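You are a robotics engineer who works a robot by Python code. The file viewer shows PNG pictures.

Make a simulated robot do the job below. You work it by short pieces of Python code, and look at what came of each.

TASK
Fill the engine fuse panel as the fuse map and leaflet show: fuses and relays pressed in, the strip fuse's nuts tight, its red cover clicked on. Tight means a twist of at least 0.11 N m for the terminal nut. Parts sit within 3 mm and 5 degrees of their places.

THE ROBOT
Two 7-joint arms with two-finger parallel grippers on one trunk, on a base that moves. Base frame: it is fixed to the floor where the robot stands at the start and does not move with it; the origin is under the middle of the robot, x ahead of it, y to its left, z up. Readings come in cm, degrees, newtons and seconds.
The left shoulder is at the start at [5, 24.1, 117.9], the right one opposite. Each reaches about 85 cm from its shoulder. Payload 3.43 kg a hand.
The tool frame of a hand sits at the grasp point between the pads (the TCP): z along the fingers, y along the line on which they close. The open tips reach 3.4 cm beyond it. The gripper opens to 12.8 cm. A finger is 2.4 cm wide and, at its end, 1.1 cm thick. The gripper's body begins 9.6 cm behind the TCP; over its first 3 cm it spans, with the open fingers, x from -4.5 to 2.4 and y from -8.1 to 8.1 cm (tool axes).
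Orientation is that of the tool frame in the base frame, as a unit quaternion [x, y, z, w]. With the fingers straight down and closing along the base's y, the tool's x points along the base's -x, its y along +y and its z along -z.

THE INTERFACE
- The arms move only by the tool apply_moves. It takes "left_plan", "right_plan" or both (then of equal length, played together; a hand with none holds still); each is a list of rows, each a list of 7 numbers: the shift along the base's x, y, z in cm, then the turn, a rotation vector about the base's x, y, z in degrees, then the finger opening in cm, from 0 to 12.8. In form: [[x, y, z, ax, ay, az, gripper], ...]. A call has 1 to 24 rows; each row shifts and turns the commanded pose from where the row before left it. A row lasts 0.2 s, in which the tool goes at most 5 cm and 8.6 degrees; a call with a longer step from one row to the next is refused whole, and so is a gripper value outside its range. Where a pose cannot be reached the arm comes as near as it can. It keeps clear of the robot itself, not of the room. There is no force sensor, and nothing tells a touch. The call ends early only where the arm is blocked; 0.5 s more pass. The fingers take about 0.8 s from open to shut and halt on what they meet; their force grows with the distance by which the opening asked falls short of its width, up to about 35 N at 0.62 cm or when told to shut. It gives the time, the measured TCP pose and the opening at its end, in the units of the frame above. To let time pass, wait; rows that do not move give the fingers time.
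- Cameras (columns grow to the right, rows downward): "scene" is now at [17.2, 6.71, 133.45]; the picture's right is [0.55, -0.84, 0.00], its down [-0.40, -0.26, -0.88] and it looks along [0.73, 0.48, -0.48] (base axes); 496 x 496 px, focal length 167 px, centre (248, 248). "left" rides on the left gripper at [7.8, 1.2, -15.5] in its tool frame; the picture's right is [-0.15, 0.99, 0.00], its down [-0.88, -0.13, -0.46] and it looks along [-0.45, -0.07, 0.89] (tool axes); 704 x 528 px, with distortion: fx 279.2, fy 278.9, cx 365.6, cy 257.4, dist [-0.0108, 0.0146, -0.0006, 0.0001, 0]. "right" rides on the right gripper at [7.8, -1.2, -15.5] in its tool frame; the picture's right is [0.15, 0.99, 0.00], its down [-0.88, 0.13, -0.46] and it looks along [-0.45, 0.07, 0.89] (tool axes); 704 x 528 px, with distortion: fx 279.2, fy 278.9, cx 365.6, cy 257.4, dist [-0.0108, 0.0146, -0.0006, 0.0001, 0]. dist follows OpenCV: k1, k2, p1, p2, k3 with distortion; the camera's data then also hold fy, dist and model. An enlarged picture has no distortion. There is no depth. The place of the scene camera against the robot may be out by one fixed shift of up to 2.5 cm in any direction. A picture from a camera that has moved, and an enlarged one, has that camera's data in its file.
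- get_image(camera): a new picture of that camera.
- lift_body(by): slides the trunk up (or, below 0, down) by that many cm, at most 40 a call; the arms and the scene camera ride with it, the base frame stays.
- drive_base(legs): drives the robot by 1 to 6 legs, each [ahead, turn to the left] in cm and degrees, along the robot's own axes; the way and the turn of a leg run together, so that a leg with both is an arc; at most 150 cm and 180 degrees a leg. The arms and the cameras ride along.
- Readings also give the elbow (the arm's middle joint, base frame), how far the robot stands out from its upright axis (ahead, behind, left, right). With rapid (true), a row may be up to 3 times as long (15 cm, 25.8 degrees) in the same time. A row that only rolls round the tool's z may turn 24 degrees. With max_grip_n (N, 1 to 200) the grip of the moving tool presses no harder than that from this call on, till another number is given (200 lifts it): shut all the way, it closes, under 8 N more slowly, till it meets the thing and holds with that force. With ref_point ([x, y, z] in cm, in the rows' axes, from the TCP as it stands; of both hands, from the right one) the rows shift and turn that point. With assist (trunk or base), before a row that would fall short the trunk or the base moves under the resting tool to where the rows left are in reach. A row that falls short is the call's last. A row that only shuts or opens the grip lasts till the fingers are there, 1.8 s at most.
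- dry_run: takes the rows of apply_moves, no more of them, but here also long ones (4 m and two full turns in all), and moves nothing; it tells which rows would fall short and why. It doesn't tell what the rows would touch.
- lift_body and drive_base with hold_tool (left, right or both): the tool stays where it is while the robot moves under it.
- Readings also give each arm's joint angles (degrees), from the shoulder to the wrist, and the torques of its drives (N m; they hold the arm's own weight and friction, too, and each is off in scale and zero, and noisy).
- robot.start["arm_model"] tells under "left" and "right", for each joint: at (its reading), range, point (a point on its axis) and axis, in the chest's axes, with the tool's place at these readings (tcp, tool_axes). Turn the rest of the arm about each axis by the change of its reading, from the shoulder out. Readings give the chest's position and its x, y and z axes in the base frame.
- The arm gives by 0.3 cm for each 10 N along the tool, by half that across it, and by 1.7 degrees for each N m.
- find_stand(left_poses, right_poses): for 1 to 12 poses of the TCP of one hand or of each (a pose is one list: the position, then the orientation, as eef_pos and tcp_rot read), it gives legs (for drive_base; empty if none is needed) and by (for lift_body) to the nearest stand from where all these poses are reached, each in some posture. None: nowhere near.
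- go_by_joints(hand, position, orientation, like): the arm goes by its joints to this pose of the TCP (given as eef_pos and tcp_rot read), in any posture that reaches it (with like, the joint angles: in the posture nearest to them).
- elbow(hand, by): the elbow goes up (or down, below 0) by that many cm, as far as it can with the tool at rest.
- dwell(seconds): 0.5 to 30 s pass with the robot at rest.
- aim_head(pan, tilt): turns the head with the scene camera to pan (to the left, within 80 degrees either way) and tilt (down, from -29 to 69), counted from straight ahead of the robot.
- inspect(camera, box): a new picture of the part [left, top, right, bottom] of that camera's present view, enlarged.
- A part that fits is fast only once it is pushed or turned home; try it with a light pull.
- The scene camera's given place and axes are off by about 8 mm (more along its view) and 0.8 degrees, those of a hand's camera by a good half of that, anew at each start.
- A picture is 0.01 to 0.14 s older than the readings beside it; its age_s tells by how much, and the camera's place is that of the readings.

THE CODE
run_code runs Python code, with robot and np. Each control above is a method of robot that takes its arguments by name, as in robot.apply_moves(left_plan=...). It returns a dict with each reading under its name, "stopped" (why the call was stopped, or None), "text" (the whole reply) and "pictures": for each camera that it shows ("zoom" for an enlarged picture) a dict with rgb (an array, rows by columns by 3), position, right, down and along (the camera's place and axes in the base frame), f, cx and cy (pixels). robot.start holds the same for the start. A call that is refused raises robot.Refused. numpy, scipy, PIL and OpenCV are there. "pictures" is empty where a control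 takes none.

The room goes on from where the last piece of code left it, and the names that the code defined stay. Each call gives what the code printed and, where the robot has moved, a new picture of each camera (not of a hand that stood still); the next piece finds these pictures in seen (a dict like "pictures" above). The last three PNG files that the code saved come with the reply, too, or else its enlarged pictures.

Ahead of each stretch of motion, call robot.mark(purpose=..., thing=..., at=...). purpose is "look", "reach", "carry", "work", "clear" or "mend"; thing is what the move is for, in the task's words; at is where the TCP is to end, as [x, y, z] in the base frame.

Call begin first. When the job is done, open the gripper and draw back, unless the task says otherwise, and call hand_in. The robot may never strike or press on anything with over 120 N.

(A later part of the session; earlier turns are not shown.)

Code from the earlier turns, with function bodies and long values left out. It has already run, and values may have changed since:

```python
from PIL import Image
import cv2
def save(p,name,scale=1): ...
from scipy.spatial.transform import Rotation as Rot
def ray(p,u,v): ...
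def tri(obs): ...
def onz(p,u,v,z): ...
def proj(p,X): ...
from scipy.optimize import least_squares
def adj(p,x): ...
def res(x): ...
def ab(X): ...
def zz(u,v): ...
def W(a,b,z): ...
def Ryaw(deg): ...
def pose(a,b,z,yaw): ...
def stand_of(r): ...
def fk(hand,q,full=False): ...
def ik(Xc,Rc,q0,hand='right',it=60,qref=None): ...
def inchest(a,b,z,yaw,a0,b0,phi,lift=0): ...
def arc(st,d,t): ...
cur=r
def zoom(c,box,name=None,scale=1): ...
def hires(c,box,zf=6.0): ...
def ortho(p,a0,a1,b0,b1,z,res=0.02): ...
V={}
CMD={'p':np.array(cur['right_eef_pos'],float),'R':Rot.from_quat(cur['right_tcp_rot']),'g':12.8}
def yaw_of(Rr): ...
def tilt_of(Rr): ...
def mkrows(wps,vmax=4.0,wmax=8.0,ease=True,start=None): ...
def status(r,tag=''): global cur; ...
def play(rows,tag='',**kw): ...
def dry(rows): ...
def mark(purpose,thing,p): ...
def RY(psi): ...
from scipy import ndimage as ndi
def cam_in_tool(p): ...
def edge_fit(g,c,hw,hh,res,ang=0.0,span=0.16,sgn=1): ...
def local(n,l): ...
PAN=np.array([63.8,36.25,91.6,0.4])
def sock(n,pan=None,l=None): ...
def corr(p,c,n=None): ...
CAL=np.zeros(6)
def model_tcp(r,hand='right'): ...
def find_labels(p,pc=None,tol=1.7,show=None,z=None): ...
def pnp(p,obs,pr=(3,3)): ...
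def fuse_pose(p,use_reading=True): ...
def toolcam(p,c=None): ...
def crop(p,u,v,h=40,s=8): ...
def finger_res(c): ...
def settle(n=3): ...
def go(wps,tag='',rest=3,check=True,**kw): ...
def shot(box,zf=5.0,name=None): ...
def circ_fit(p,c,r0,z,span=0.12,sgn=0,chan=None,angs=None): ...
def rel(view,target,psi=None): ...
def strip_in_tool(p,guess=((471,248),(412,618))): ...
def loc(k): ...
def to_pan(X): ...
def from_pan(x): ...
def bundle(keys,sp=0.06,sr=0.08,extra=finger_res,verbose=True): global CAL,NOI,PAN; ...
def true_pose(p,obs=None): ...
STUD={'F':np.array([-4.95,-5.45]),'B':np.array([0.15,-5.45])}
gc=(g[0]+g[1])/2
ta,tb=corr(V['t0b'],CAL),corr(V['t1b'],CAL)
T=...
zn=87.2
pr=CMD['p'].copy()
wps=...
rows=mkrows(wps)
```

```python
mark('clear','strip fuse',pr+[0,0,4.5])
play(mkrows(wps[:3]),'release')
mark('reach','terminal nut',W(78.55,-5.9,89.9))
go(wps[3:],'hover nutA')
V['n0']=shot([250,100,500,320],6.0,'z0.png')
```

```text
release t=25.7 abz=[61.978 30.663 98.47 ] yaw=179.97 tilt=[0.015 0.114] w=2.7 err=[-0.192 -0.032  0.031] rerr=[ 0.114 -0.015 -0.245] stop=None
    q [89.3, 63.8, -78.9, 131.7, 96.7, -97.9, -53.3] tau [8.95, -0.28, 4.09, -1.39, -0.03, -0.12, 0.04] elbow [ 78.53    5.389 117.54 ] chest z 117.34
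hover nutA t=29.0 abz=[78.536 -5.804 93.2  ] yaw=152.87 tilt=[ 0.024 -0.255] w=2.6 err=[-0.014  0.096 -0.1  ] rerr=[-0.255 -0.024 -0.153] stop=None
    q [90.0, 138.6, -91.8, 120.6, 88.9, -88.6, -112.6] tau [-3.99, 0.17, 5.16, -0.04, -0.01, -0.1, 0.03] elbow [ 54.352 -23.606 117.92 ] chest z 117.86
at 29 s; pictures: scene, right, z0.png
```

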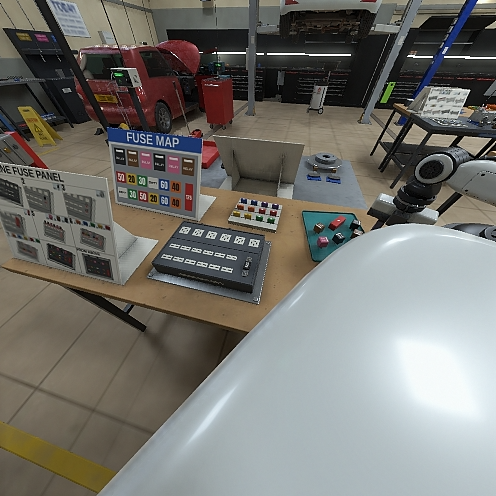

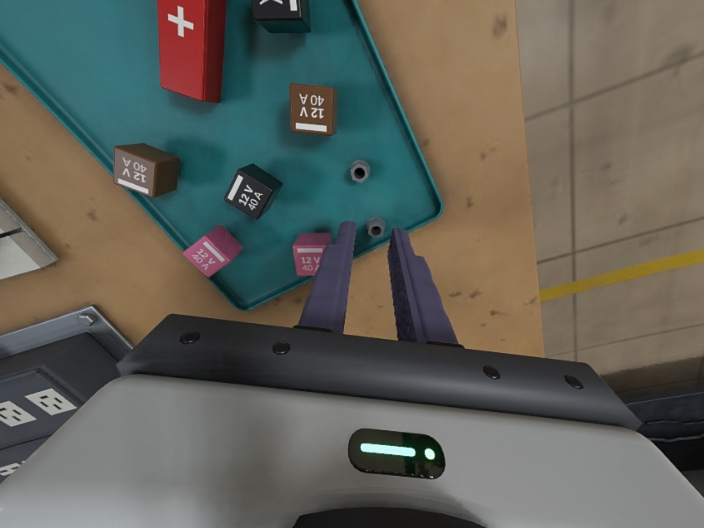

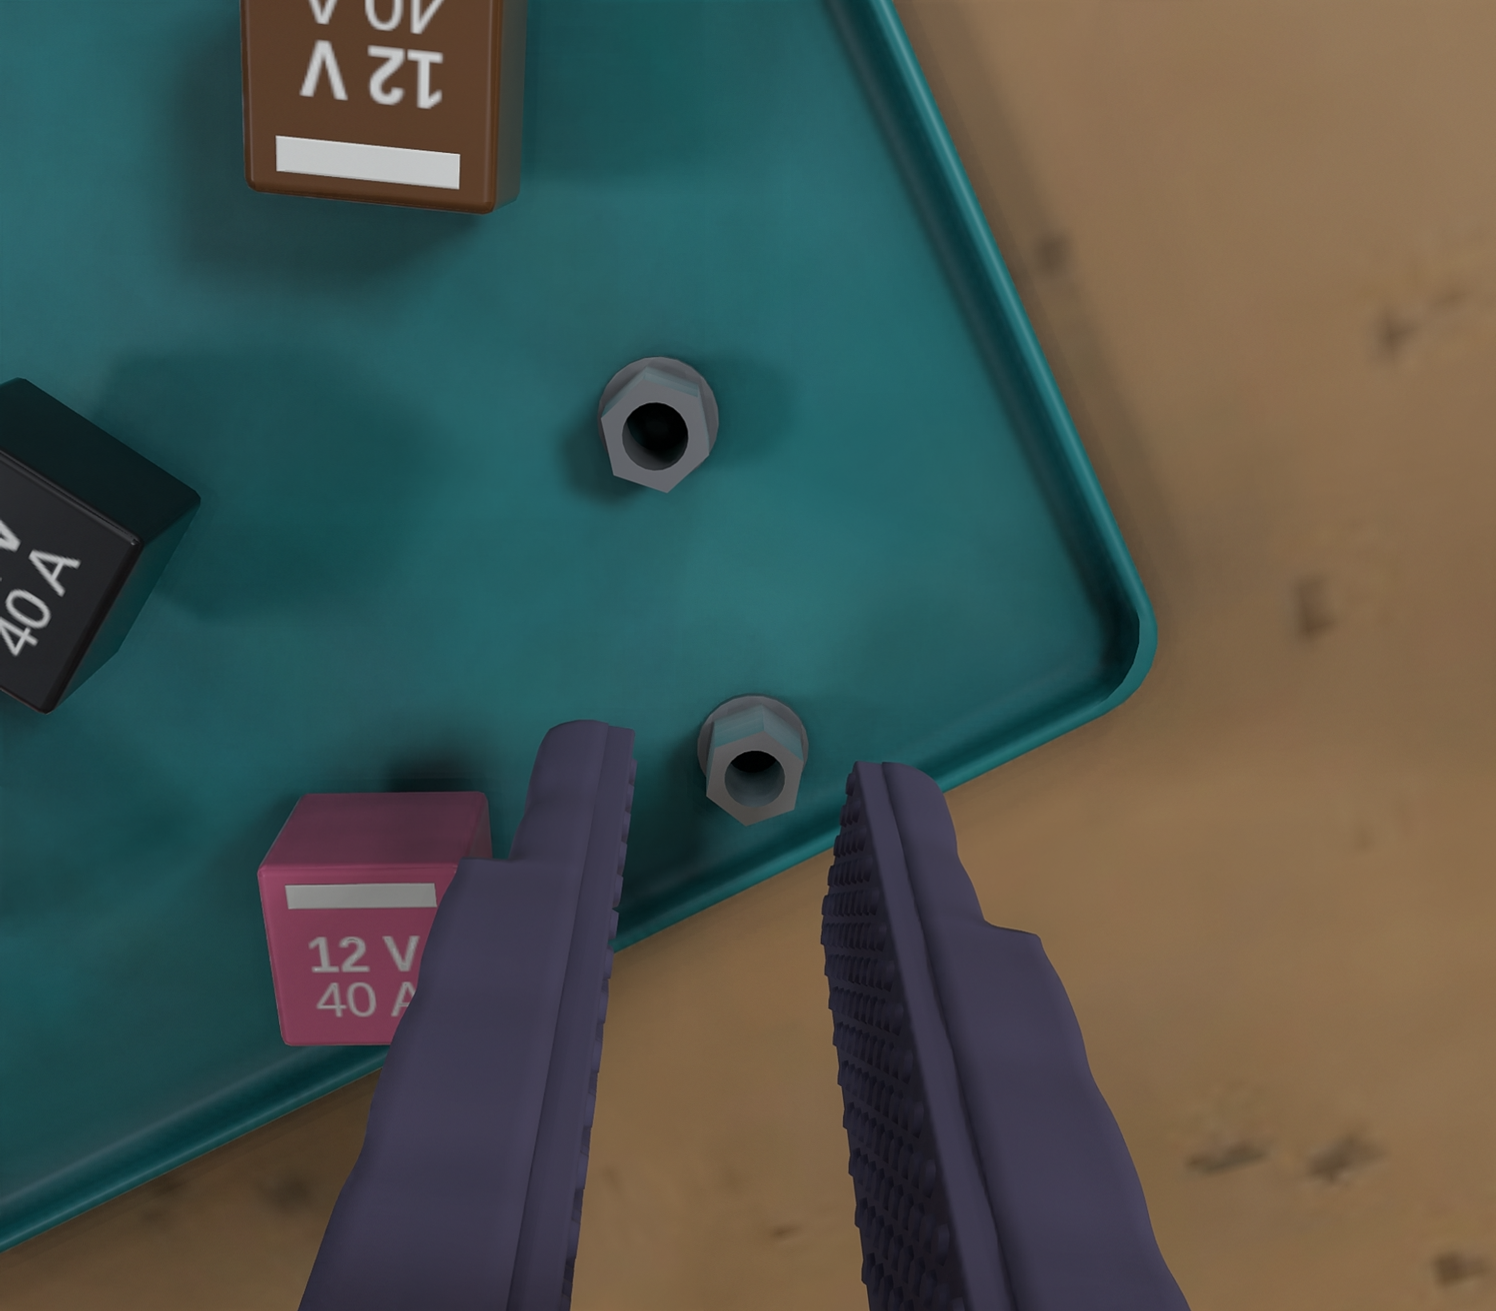

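```python
def fit_edges(views,model,x0,spans=(10,5,3),step=5,prior=None,sig=1.0,draw=None,mask=None):
    """model(x,i)-> list of (P0,P1) world segments for view i"""
    x=np.array(x0,float)
    imgs=[v['rgb'].astype(np.float32) for v in views]
    for span in spans:
        data=[]
        for i,v in enumerate(views):
            for j,(Pa,Pb) in enumerate(model(x,i)):
                ua,ub=proj(v,np.array([Pa,Pb]));Ln=np.linalg.norm(ub-ua)
                if Ln<3: continue
                n=max(2,int(Ln/step));ts=(np.arange(n)+.5)/n*0.8+0.1
                U=proj(v,Pa+(np.array(Pb)-Pa)*ts[:,None]);tg=(ub-ua)/Ln;nr=np.array([-tg[1],tg[0]]);u=np.arange(-span-2,span+2.01,0.25)
                I=0
                for o_ in(-1.5,0,1.5):
                    G=U[:,None,:]+nr*u[None,:,None]+tg*o_
                    I=I+np.stack([ndi.map_coordinates(imgs[i][...,k],[G[...,1],G[...,0]],order=1,mode='nearest') for k in range(3)],-1)/3
                g=np.linalg.norm(ndi.gaussian_filter1d(np.sqrt(I+10)*16,4*sig,axis=1,order=1),axis=2)*4
                g=g*np.exp(-0.5*(u/(1.2*span))**2);g[:,:8]=0;g[:,-8:]=0
                k=g.argmax(1);ok=(g.max(1)>1.2)&(U[:,0]>3)&(U[:,1]>3)&(U[:,0]<imgs[i].shape[1]-3)&(U[:,1]<imgs[i].shape[0]-3)
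                if mask is not None: ok&=mask(i,U)
                if ok.any(): data.append((i,j,ts[ok],U[ok]+nr*u[k][ok,None],nr))
        def f(x):
            segs=[model(x,i) for i in range(len(views))];out=[]
            for i,j,ts,E,nr in data:
                Pa,Pb=segs[i][j];out.append((proj(views[i],Pa+(np.array(Pb)-Pa)*ts[:,None])-E)@nr)
            if prior: out.append(prior(x))
            return np.concatenate(out)
        o=least_squares(f,x,loss='cauchy',f_scale=0.8);x=o.x
    if draw:
        ims=[]
        for i,v in enumerate(views):
            S_=np.array([proj(v,np.array(s)) for s in model(x,i)]);lo=np.maximum(S_.reshape(-1,2).min(0)-40,0).astype(int);hi=(S_.reshape(-1,2).max(0)+40).astype(int)
            im=v['rgb'][lo[1]:hi[1],lo[0]:hi[0]];s=700/im.shape[0]
            im=cv2.resize(np.clip((im/255.)**0.7*255,0,255).astype(np.uint8),(int(im.shape[1]*s),700),interpolation=cv2.INTER_CUBIC)
            for a_,b_ in S_: cv2.line(im,tuple(np.round(((a_-lo+.5)*s-.5)*16).astype(int).tolist()),tuple(np.round(((b_-lo+.5)*s-.5)*16).astype(int).tolist()),(0,255,0),1,cv2.LINE_AA,4)
            ims.append(im)
        Image.fromarray(np.hstack(ims)).save(draw)
    return x,float(np.median(np.abs(o.fun))),len(o.fun)
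def ring(c,r,n,ph=0,a0=0,a1=360):
    an=np.radians(ph+np.linspace(a0,a1,n+1));P_=np.array(c)+r*np.stack([np.cos(an),np.sin(an),0*an],1);return [(P_[i],P_[i+1]) for i in range(n)]
n0=corr(V['n0'],CAL)
NUT={}
for nm,(a,b,ph) in {'A':(78.55,-5.9,33),'B':(83.55,-6.1,3)}.items():
    X,e=tri([(ta,*T['nut'+nm][0]),(n0,*{'A':(754,779),'B':(655,436)}[nm])]);print(nm,ab(X),e)
    x,e,n=fit_edges([n0,ta],lambda x,i:ring(x[:3],x[4]/np.sqrt(3),6,x[3]+15.2)+ring(x[:3],x[5],16),[*X,ph if nm=='A' else -13,1.3,0.42],draw=f'z{nm}.png')
    print(nm,ab(x[:3]),x[3:],e,n);NUT[nm]=x
V['n0b']=shot([95,0,350,290],5.0,'z0.png')
```

```text
A [77.94  -6.056 86.697] [0.04, 0.04]
A [77.927 -6.034 86.708] [31.663  1.308  0.442] 0.2806006579121122 161
B [82.972 -6.316 86.712] [0.03, 0.03]
B [82.986 -6.311 86.732] [-7.539  1.345  0.436] 0.7834773599425042 175
at 29 s; pictures: zA.png, zB.png, z0.png
```

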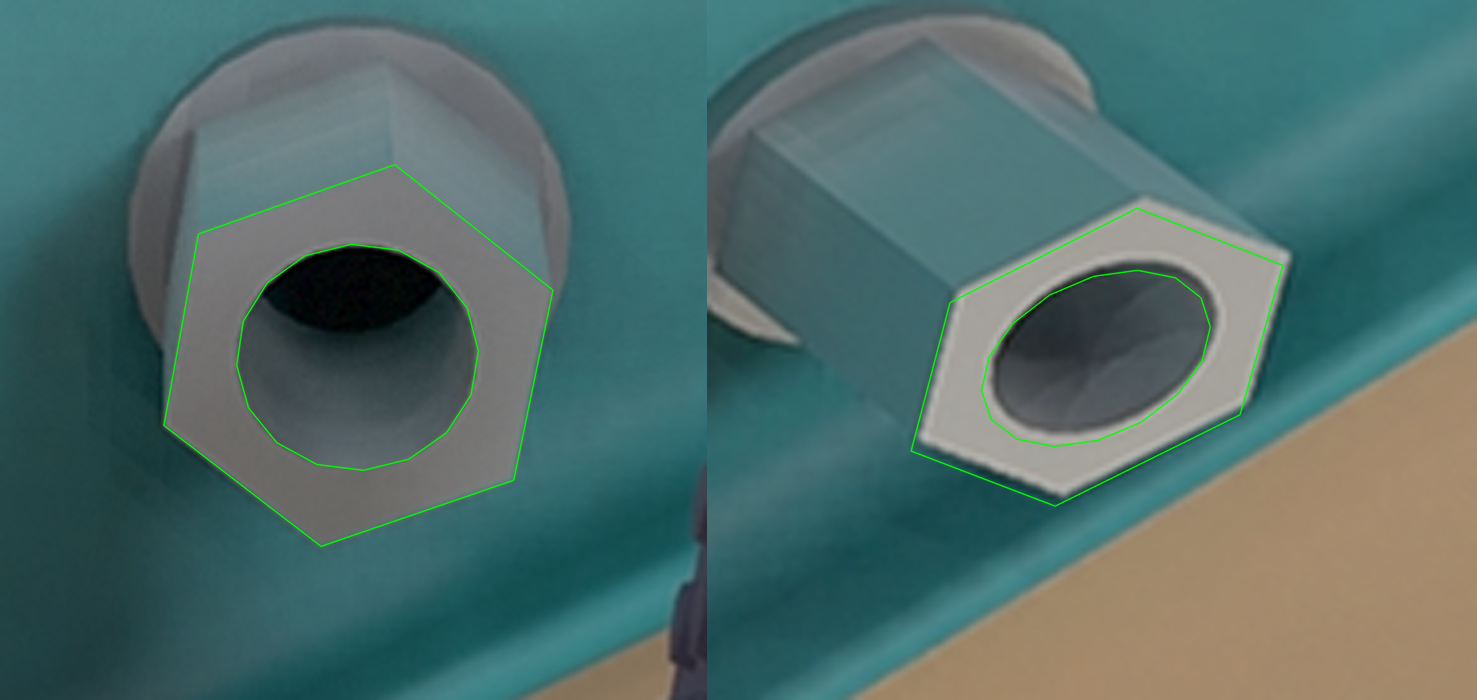

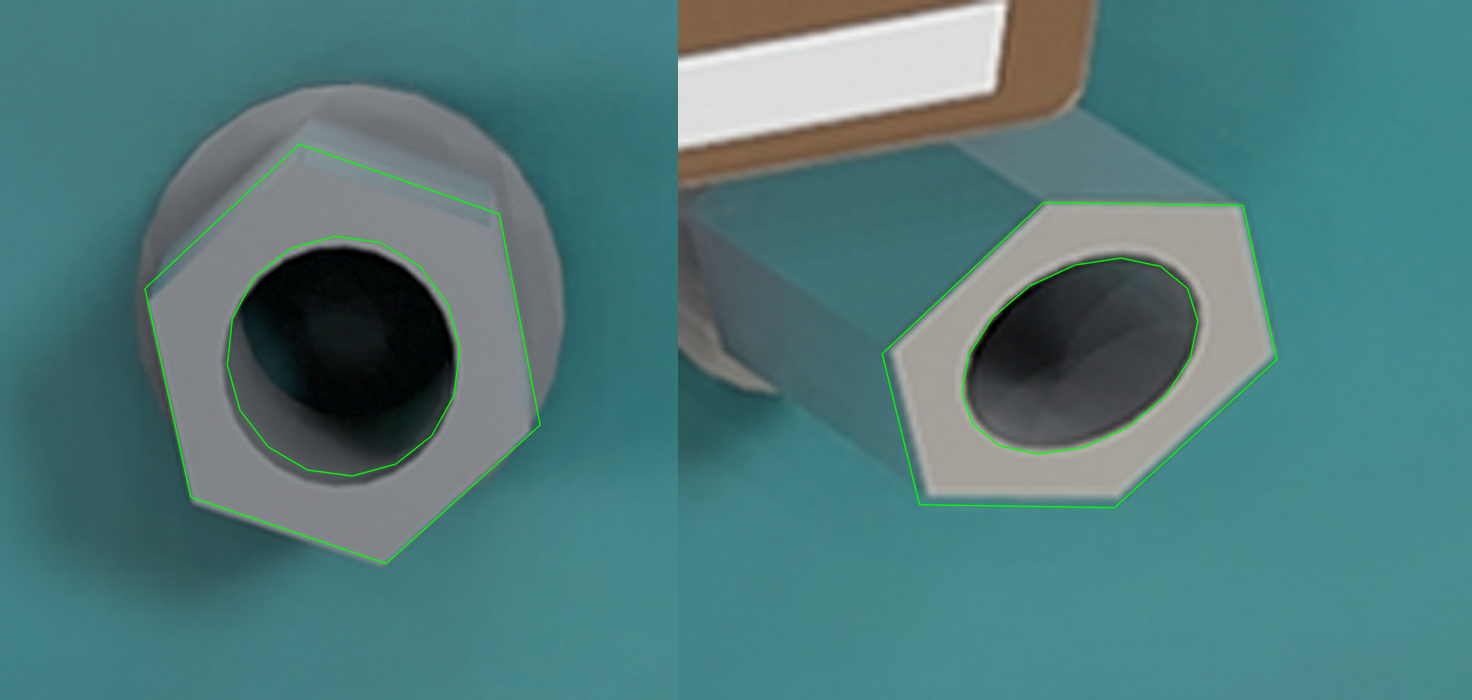

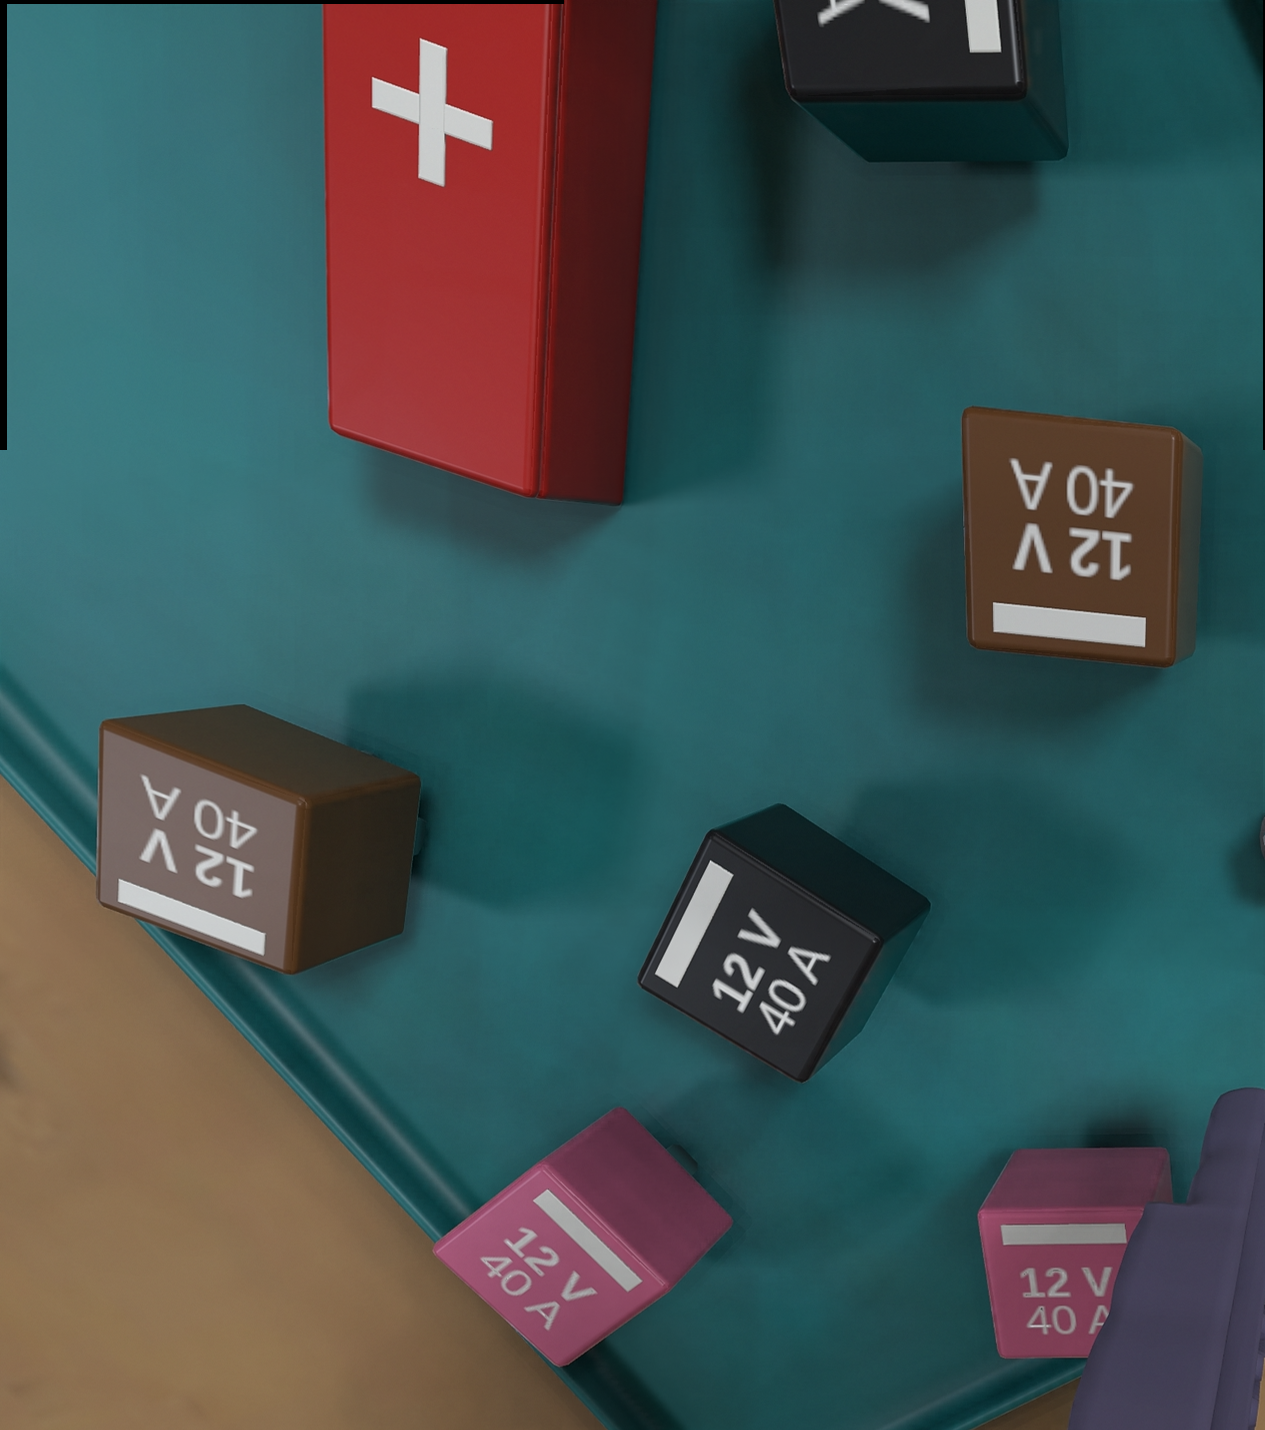

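```python
def rect(c,hx,hy,ang):
    ca,sa=np.cos(np.radians(ang)),np.sin(np.radians(ang));ex=np.array([ca,sa,0]);ey=np.array([-sa,ca,0]);c=np.array(c)
    P_=[c+ex*hx+ey*hy,c-ex*hx+ey*hy,c-ex*hx-ey*hy,c+ex*hx-ey*hy];return [(P_[i],P_[(i+1)%4]) for i in range(4)]
xa,e,n=fit_edges([ta],lambda x,i:ring([x[0],x[1],86.71],1.3/np.sqrt(3),6,x[2]+15.2)+ring([x[0],x[1],86.71],0.44,16),[*NUT['A'][:2],31.6])
az=np.degrees(np.arctan2(*(ta['position'][:2]-xa[:2])[::-1]))
x,e,n=fit_edges([ta],lambda x,i:ring([xa[0],xa[1],86.71-x[0]],x[2],10,az,-100,100)+ring([xa[0],xa[1],86.71-x[1]],x[2],6,az,-60,60),[1.25,1.42,0.82],spans=(4,2,2),sig=0.6,draw='z0.png');print('flange top, bottom, r',x,e)
tc=toolcam(V['s0z'])
x,e,n=fit_edges([tc],lambda x,i:rect([gc[0],gc[1],gc[2]-x[0]],x[1],0.8,0)[1::2],[0.7,1.3],spans=(5,3,2),draw='z1.png');print('body above tab',x,e)
tc=toolcam(V['t1'])
for z in (0.6,0.7,0.8): print(z,onz(tc,455,361,3.34-z),onz(tc,425,557,3.34-z),onz(tc,456,338,3.34))
```

```text
flange top, bottom, r [1.251 1.398 0.857] 0.01106809848241818
body above tab [0.672 1.295] 0.22973594305485243
0.6 [1.388 0.041 2.74 ] [-1.272  0.078  2.74 ] [1.47  0.051 3.34 ]
0.7 [1.424 0.033 2.64 ] [-1.222  0.07   2.64 ] [1.47  0.051 3.34 ]
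0.8 [1.46  0.026 2.54 ] [-1.171  0.062  2.54 ] [1.47  0.051 3.34 ]
at 29 s; pictures: z0.png, z1.png
```

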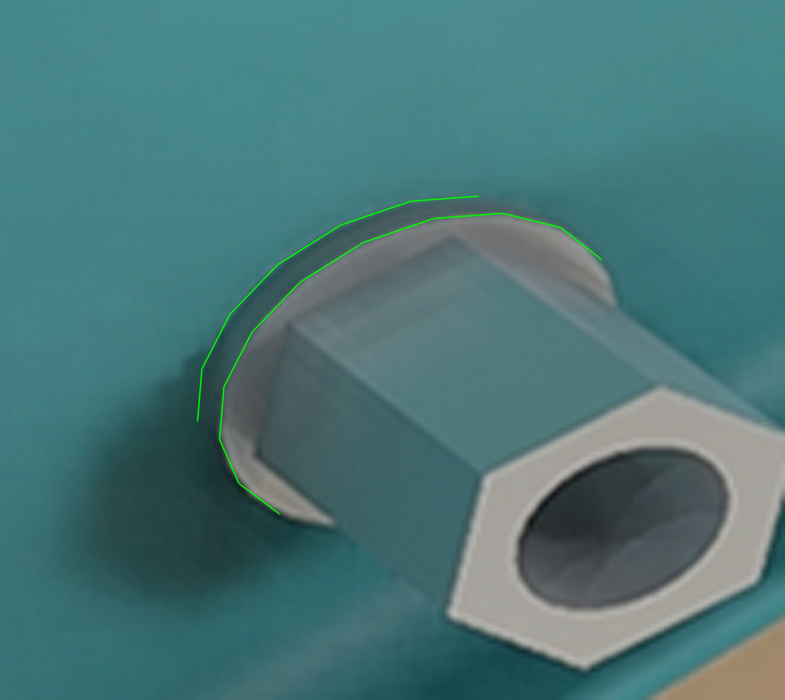

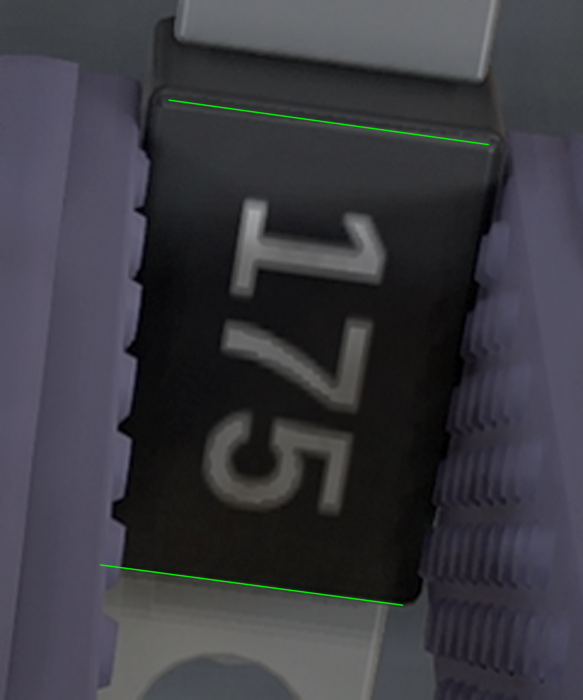

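```python
X,e=tri([(ta,989,707),(n0,1130,690)]);print(ab(X),e)
for z in(85.9,86.2):
    print(z,[ab(onz(n0,u,v,z)).round(2) for u,v in((620,940),(820,853),(960,787),(1090,715))])
print([ab(onz(n0,u,v,85.31)).round(2) for u,v in((640,880),(980,720))])
Image.fromarray(np.hstack([ortho(n0,72,86,-13,-1,86.1,0.02),ortho(ta,72,86,-13,-1,86.1,0.02)])).save('z0.png')
```

```text
[ 75.787 -11.37   83.259] [0.69, 0.69]
85.9 [array([75.72, -3.1 , 85.9 ]), array([76.14, -6.53, 85.9 ]), array([76.49, -8.85, 85.9 ]), array([ 76.98, -10.95,  85.9 ])]
86.2 [array([75.86, -3.17, 86.2 ]), array([76.27, -6.55, 86.2 ]), array([76.62, -8.84, 86.2 ]), array([ 77.1 , -10.92,  86.2 ])]
[array([76.35, -3.64, 85.31]), array([77.2 , -9.43, 85.31])]
at 29 s; pictures: z0.png
```

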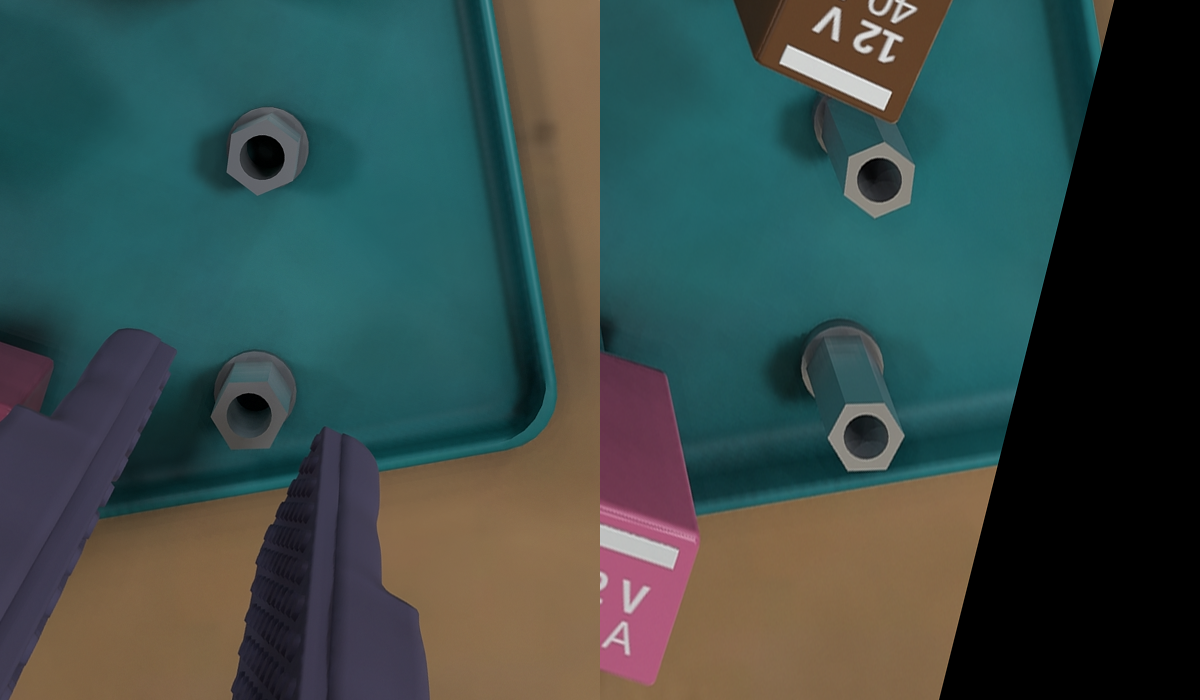

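```python
def nutmodel(x,i): return ring(x[:3],1.3/np.sqrt(3),6,x[3])+ring(x[:3],0.44,16)
x,e,n=fit_edges([n0],lambda x,i:nutmodel([x[0],x[1],86.71,x[2]],i),[*NUT['A'][:2],31.6+15.2]);print(ab(np.array([x[0],x[1],0])),x[2]-15.2,e)
w=rel(V['n0'],[x[0],x[1],86.2+3.4+0.02],x[2]-15.2+120)
go([dict(p=w['p']+[0,0,1.2],dyaw=w['dyaw'],g=2.2,v=1.5),dict(p=w['p'],v=0.6)],'at nutA')
V['n1']=shot([320,190,430,275],6.0)
def nut_in_tool(p,x0=(0,0,2.9,0),draw='z0.png'):
    x,e,n=fit_edges([toolcam(p)],nutmodel,x0,spans=(14,7,3,2),draw=draw);print('nut in tool',x,e,n);return x
xn=nut_in_tool(V['n1'])
```

```text
[77.926 -6.032  0.   ] 31.82165856209615 0.23890793053021653
at nutA t=30.5 abz=[77.878 -6.164 89.73 ] yaw=151.94 tilt=[ 0.022 -0.255] w=2.22 err=[-0.09  -0.051  0.021] rerr=[-0.255 -0.022 -0.018] stop=None
    q [90.7, 139.6, -98.6, 121.1, 85.1, -83.5, -111.9] tau [-4.05, -0.06, 5.04, -0.28, -0.08, -0.12, -0.06] elbow [ 53.688 -23.913 116.84 ] chest z 117.53
nut in tool [ 0.06  -0.151  2.86   0.407] 0.008207373291013878 99
at 31 s; pictures: scene, right, z0.png
```

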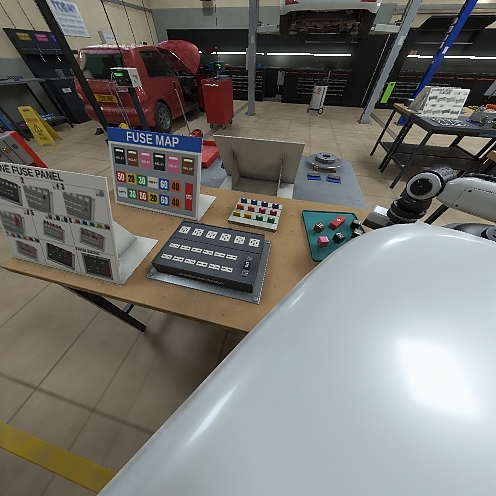

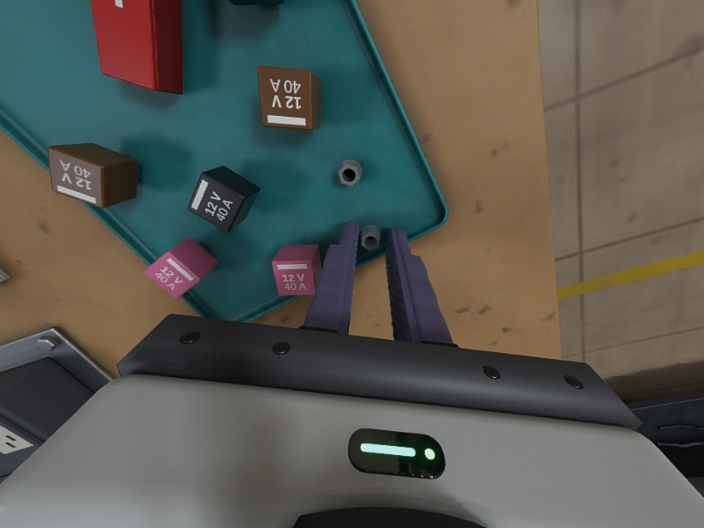

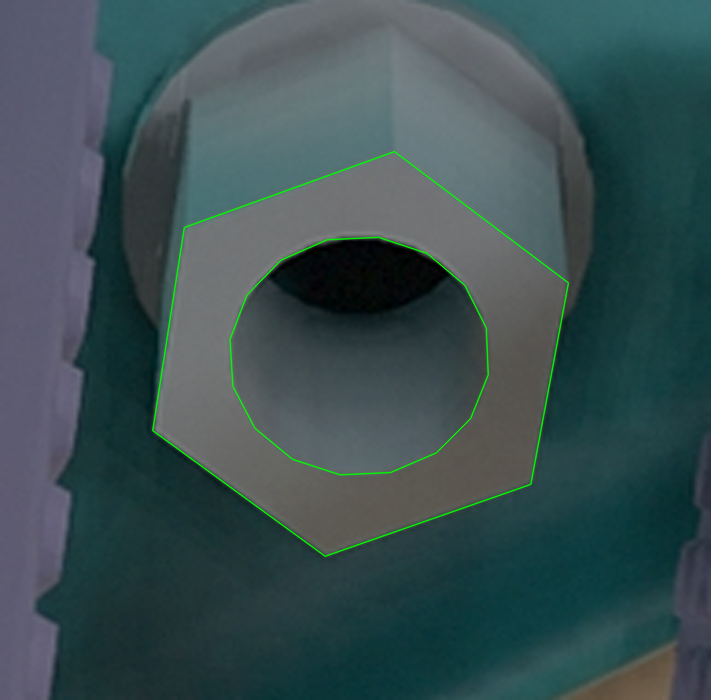

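```python
def unwrap_to(psi,near):
    """yaw change that ends at psi, nearest to the wished change"""
    d=psi-yaw_of(CMD['R']);return d+360*round((near-d)/360)
rows=mkrows([dict(p=CMD['p']+CMD['R'].apply([0.05,-0.13,0]),n=1),dict(g=0.0,n=1)])
play(rows,'close',max_grip_n=20)
hov=from_pan([*STUD['B'],6.7])
mark('carry','terminal nut',from_pan([*STUD['B'],5.5]))
D=unwrap_to(272,120)
go([dict(p=CMD['p']+[0,0,5.5],v=2.0),dict(p=W(75,8,99),dyaw=D*0.33,v=3.5),dict(p=hov+W(1.0,-1.5,2),dyaw=D*0.55,v=3.5),dict(p=hov,dyaw=D*0.12,v=1.2)],'over stud B',rest=4)
V['nb0']=shot([150,0,620,300],3.5,'z1.png');P,Rt=true_pose(V['nb0'])
V['nb0z']=shot([320,190,430,275],6.0);xn=nut_in_tool(V['nb0z'])
```

```text
close t=31.8 abz=[77.859 -6.045 89.61 ] yaw=151.94 tilt=[ 0.022 -0.255] w=1.23 err=[-0.215 -0.023 -0.099] rerr=[-0.255 -0.022 -0.018] stop=None
    q [90.7, 139.3, -98.6, 121.0, 85.2, -83.5, -111.7] tau [-4.07, -0.2, 5.21, -0.11, -0.1, -0.05, 0.0] elbow [ 53.797 -23.476 116.77 ] chest z 117.53
over stud B t=36.7 abz=[64.398 30.648 97.2  ] yaw=-87.95 tilt=[ 0.071 -0.09 ] w=1.22 err=[-0.316  0.032  0.002] rerr=[-0.09  -0.071  0.046] stop=None
    q [86.3, 66.6, -79.4, 129.1, 93.4, -96.7, -151.3] tau [8.72, 0.97, 4.75, -0.79, -0.03, -0.09, 0.0] elbow [ 78.223   4.218 116.88 ] chest z 117.81
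   vision: 8 sockets rms 0.05px tcp(pan)=[ 0.02  -5.448  6.687] yaw=-88.06 tilt=[ 0.122 -0.163] true-cmd=[-0.13   0.001 -0.013] true-read=[ 0.185 -0.031 -0.015]
nut in tool [ 0.038 -0.019  2.883  0.262] 0.20977084253100986 89
at 37 s; pictures: scene, right, z1.png, z0.png
```

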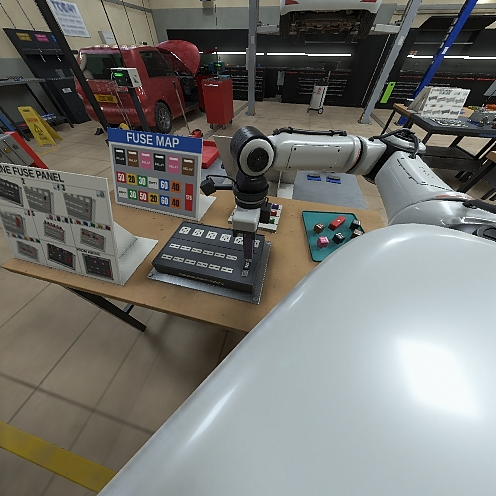

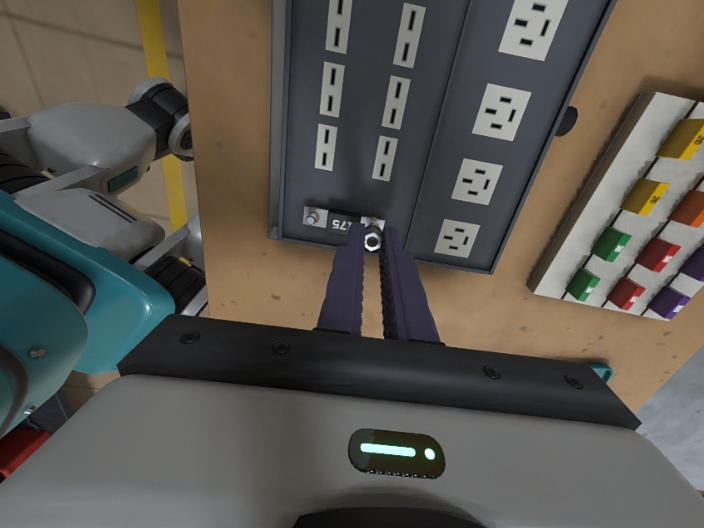

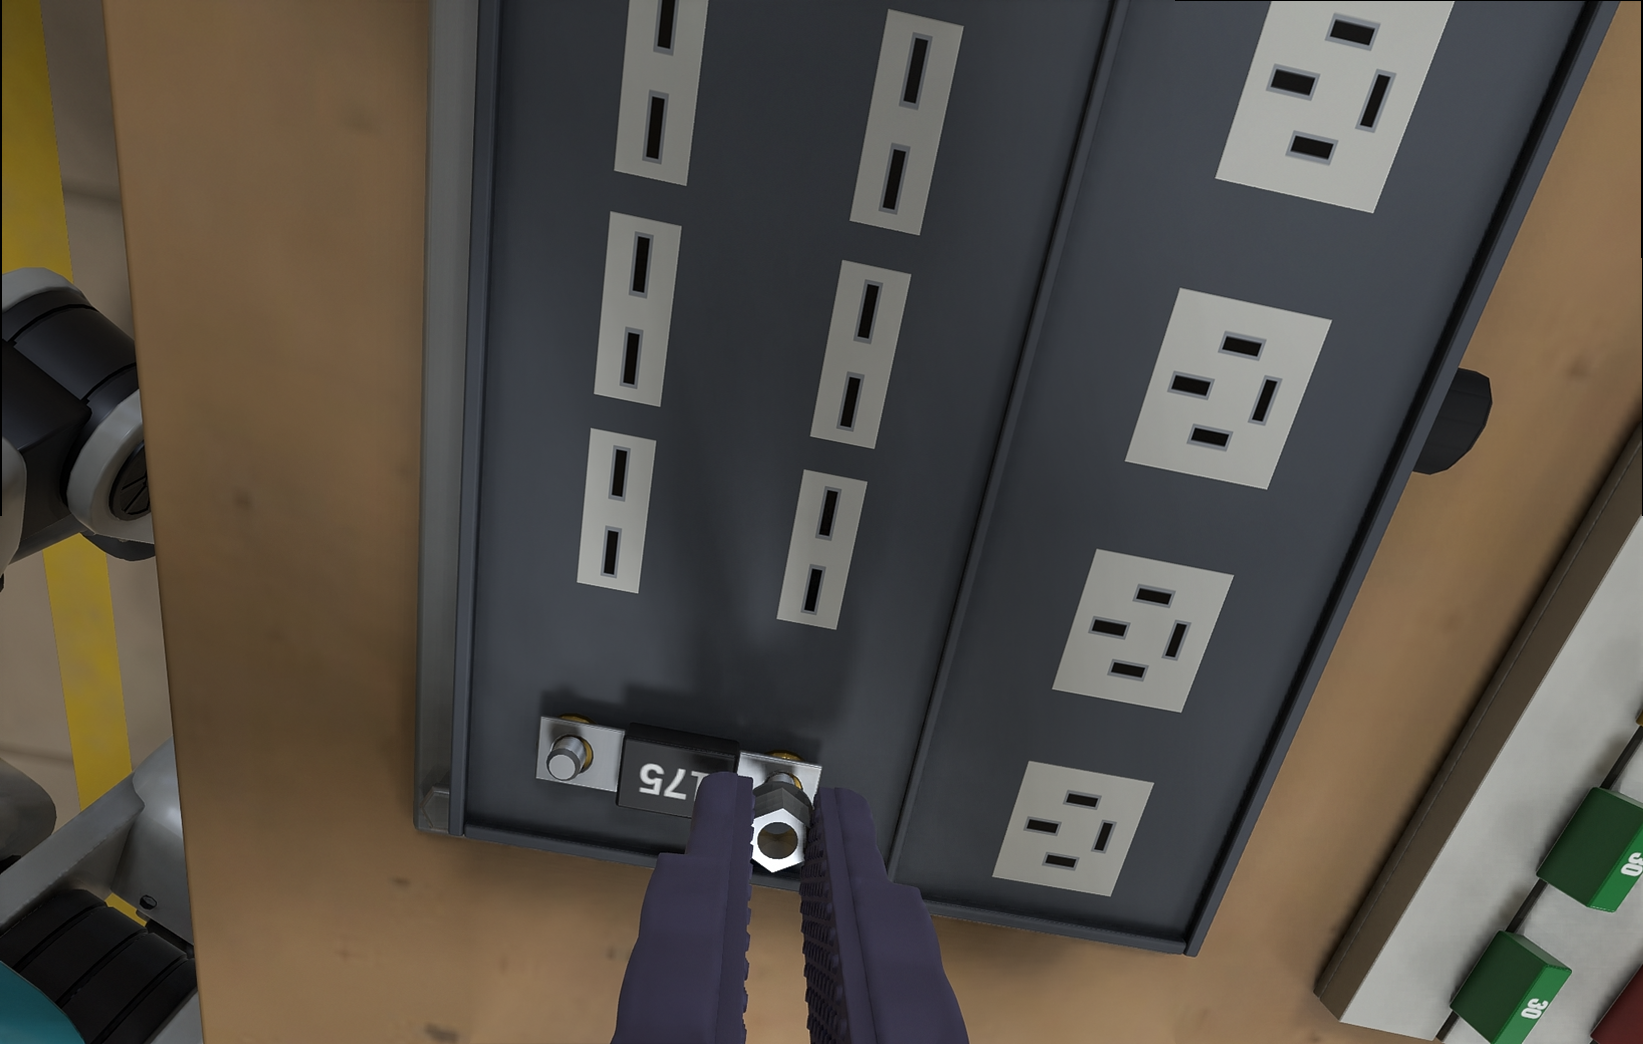

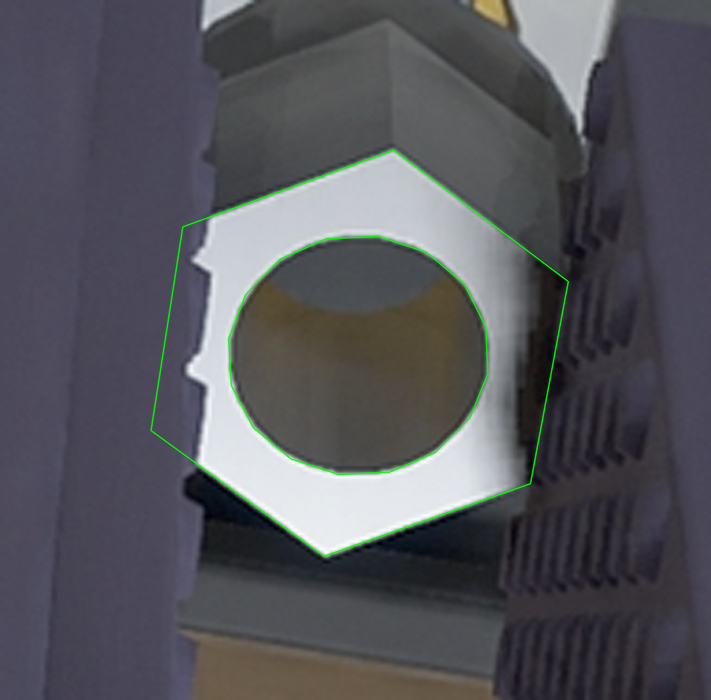

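```python
def look(box=(150,0,620,300),zf=3.0,name=None,key=None):
    p=shot(list(box),zf,name)
    if key: V[key]=p
    return true_pose(p)
nb=np.array([xn[0],xn[1],xn[2]+1.4])
now=P+Rt.apply(nb);print(to_pan(now))
d=from_pan([*STUD['B'],1.55+0.2])-now
go([dict(p=CMD['p']+d*[1,1,0.5],n=1),dict(p=CMD['p']+d,n=1)],'above stud B',rest=4)
P,Rt=look();print('nut bottom',to_pan(P+Rt.apply(nb)))
```

```text
[ 0.008 -5.423  2.404]
above stud B t=38.0 abz=[64.692 30.547 96.46 ] yaw=-87.95 tilt=[ 0.071 -0.09 ] w=1.22 err=[-0.164 -0.042 -0.084] rerr=[-0.09  -0.071  0.046] stop=None
    q [85.4, 66.9, -79.8, 129.1, 92.3, -95.9, -151.7] tau [8.82, 0.47, 4.75, -1.05, -0.02, -0.07, -0.05] elbow [ 78.03    3.815 117.22 ] chest z 117.81
   vision: 8 sockets rms 0.16px tcp(pan)=[ 0.191 -5.5    6.002] yaw=-88.08 tilt=[ 0.029 -0.036] true-cmd=[-0.1   -0.023 -0.044] true-read=[0.063 0.019 0.04 ]
nut bottom [ 0.173 -5.465  1.72 ]
at 38 s; pictures: scene, right, 381_zoom.png, 382_zoom.png, 383_zoom.png
```

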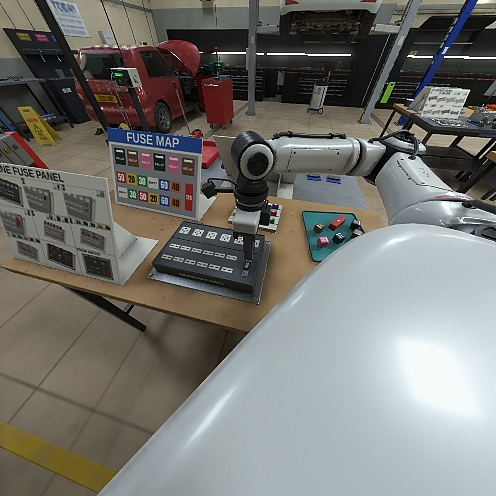

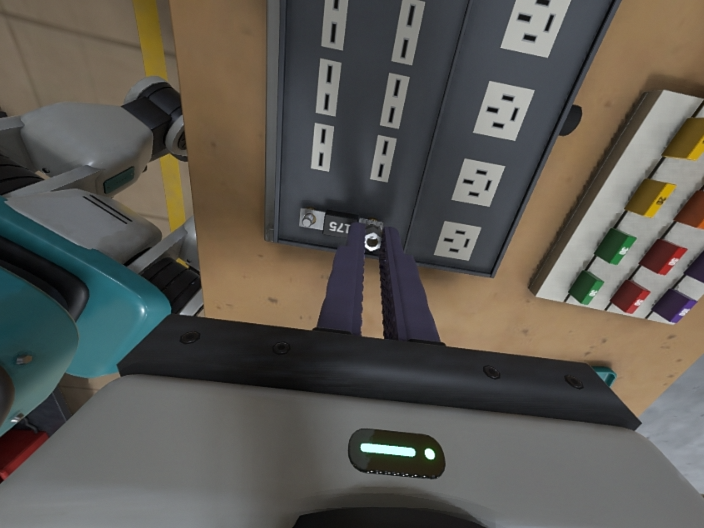

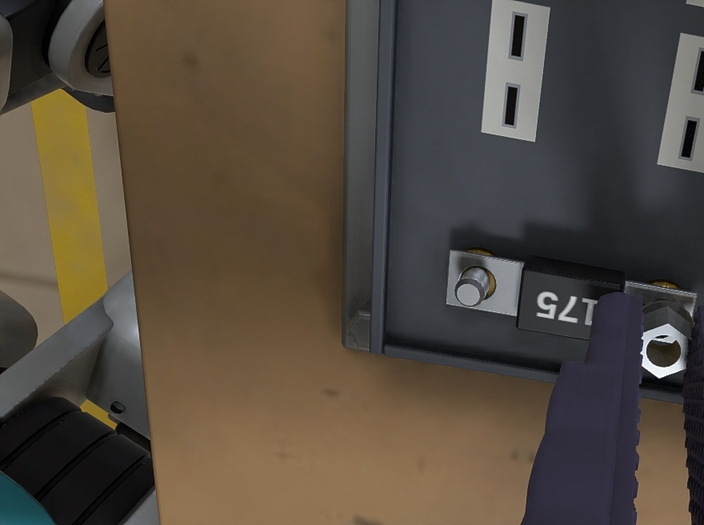

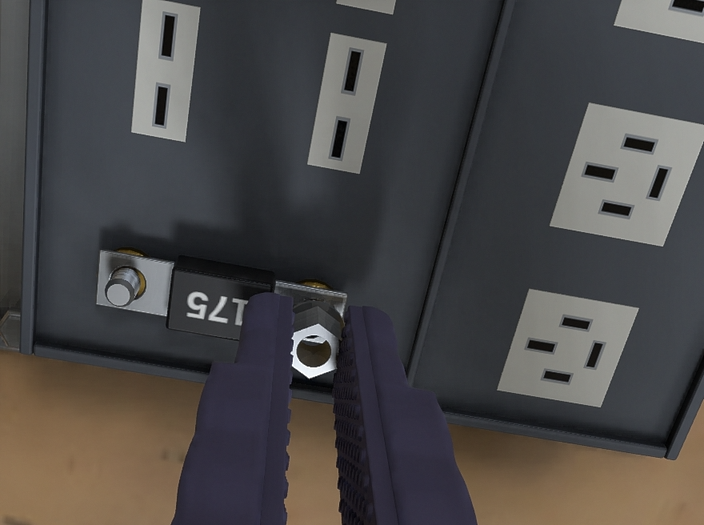

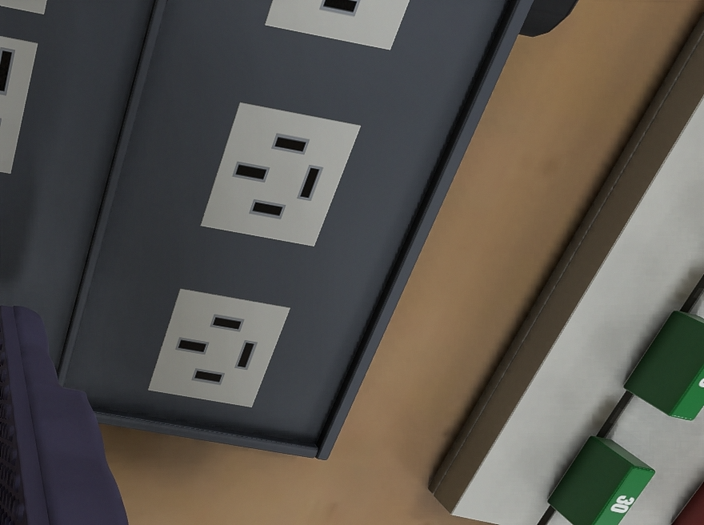

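```python
def nutstate(name='z0.png'):
    global P,Rt
    P,Rt=look();p=shot([320,190,430,275],6.0);x=nut_in_tool(p,x0=xn,draw=name)
    print('   nut bottom',to_pan(P+Rt.apply([x[0],x[1],xn[2]+1.4])));return x
go([dict(p=CMD['p']+W(-0.02,0.015,-0.6),n=3)],'on stud B',rest=3)
nutstate()
```

```text
on stud B t=39.3 abz=[64.604 30.643 96.   ] yaw=-87.95 tilt=[0. 0.] w=1.22 err=[-0.231  0.04   0.056] rerr=[0.    0.    0.046] stop=None
    q [84.7, 67.1, -80.1, 129.3, 91.5, -95.1, -151.8] tau [7.62, 1.42, 3.18, -0.96, -0.11, -0.79, 0.02] elbow [ 77.888   3.864 116.8  ] chest z 117.81
   vision: 8 sockets rms 0.47px tcp(pan)=[ 0.132 -5.481  5.526] yaw=-88.06 tilt=[-0.222  0.265] true-cmd=[-0.14  -0.019  0.08 ] true-read=[ 0.092 -0.059  0.024]
nut in tool [ 0.029 -0.021  2.934  0.107] 0.050605090528194376 89
   nut bottom [ 0.094 -5.433  1.243]
at 39 s; pictures: scene, right, z0.png
```

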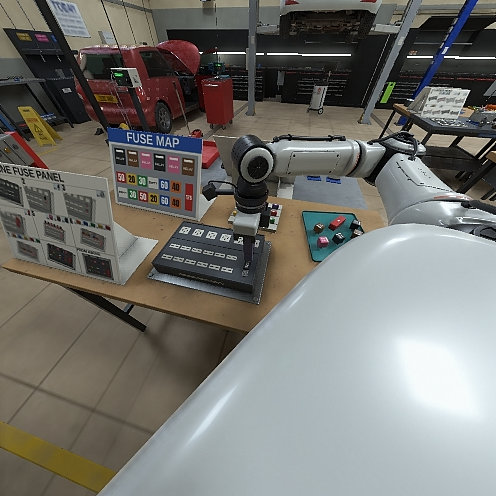

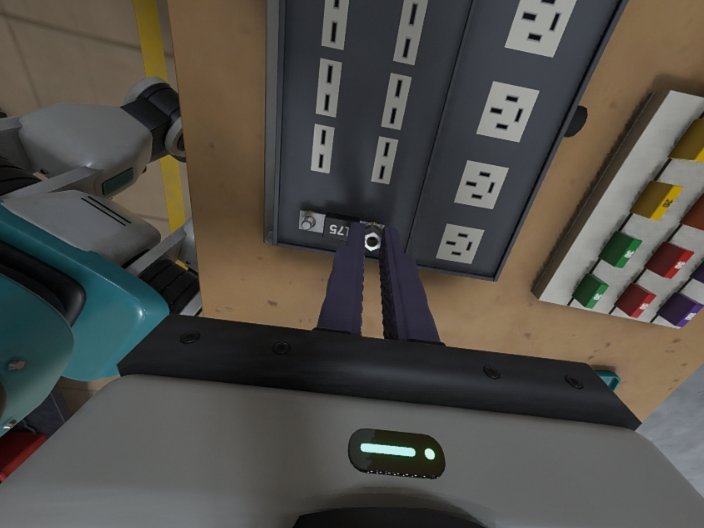

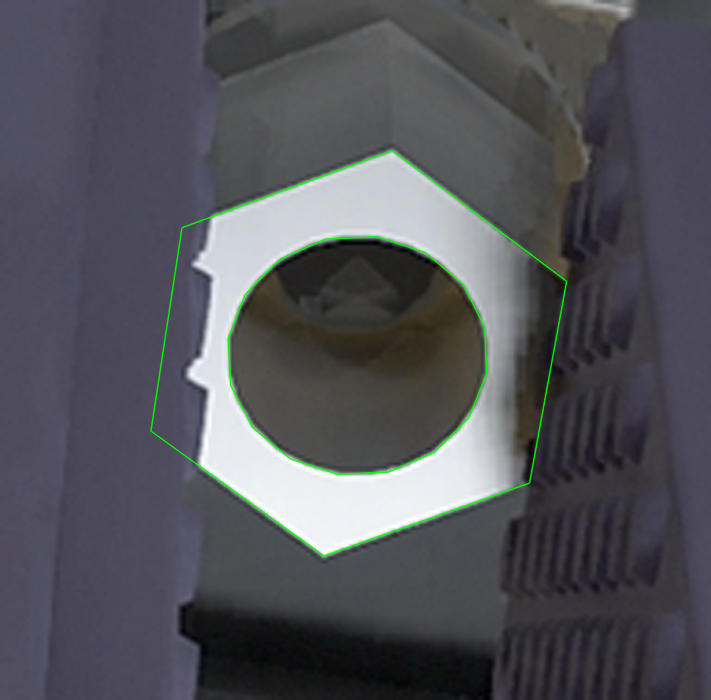

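```python
def true_pose(p,obs=None,quiet=False):
    obs=obs or find_labels(p,tol=0.8)
    Hh,Ww=p['rgb'].shape[:2];pc=corr(p,CAL)
    for k in list(obs):
        hh=1.65 if k[0]=='r' else 0.75
        U=proj(pc,np.array([sock(k)+W(sa*hh,sb*1.65,0) for sa in(-1,1) for sb in(-1,1)]))
        if U.min()<8 or U[:,0].max()>Ww-8 or U[:,1].max()>Hh-8: del obs[k]
    while True:
        n,e,q=pnp(p,obs,pr=(0.3,0.15))
        r_={k:np.linalg.norm(proj(q,sock(k))[0]-obs[k]) for k in obs};k=max(r_,key=r_.get)
        if r_[k]>0.0003*p['f'] and len(obs)>4: del obs[k]
        else: break
    Rt=Rot.from_rotvec(np.radians(n[3:]))*Rot.from_quat(p['rot']);P=p['tcp']+n[:3]
    print(f'   vision: {len(obs)} sockets rms {e:.2f}px tcp(pan)={to_pan(P)} yaw={yaw_of(Rt)-PAN[3]:.2f} tilt={tilt_of(Rt)} true-cmd={ab(P-CMD["p"])}')
    p['true']=(P,Rt);p['obs']=obs;p['cam']=q
    return P,Rt
nutstate()
```

```text
vision: 7 sockets rms 0.03px tcp(pan)=[ 0.111 -5.461  5.504] yaw=-88.05 tilt=[0.022 0.   ] true-cmd=[-0.161  0.001  0.058]
nut in tool [ 0.026 -0.02   2.941  0.171] 0.06411739391679011 90
   nut bottom [ 0.092 -5.436  1.222]
at 39 s; pictures: z0.png
```

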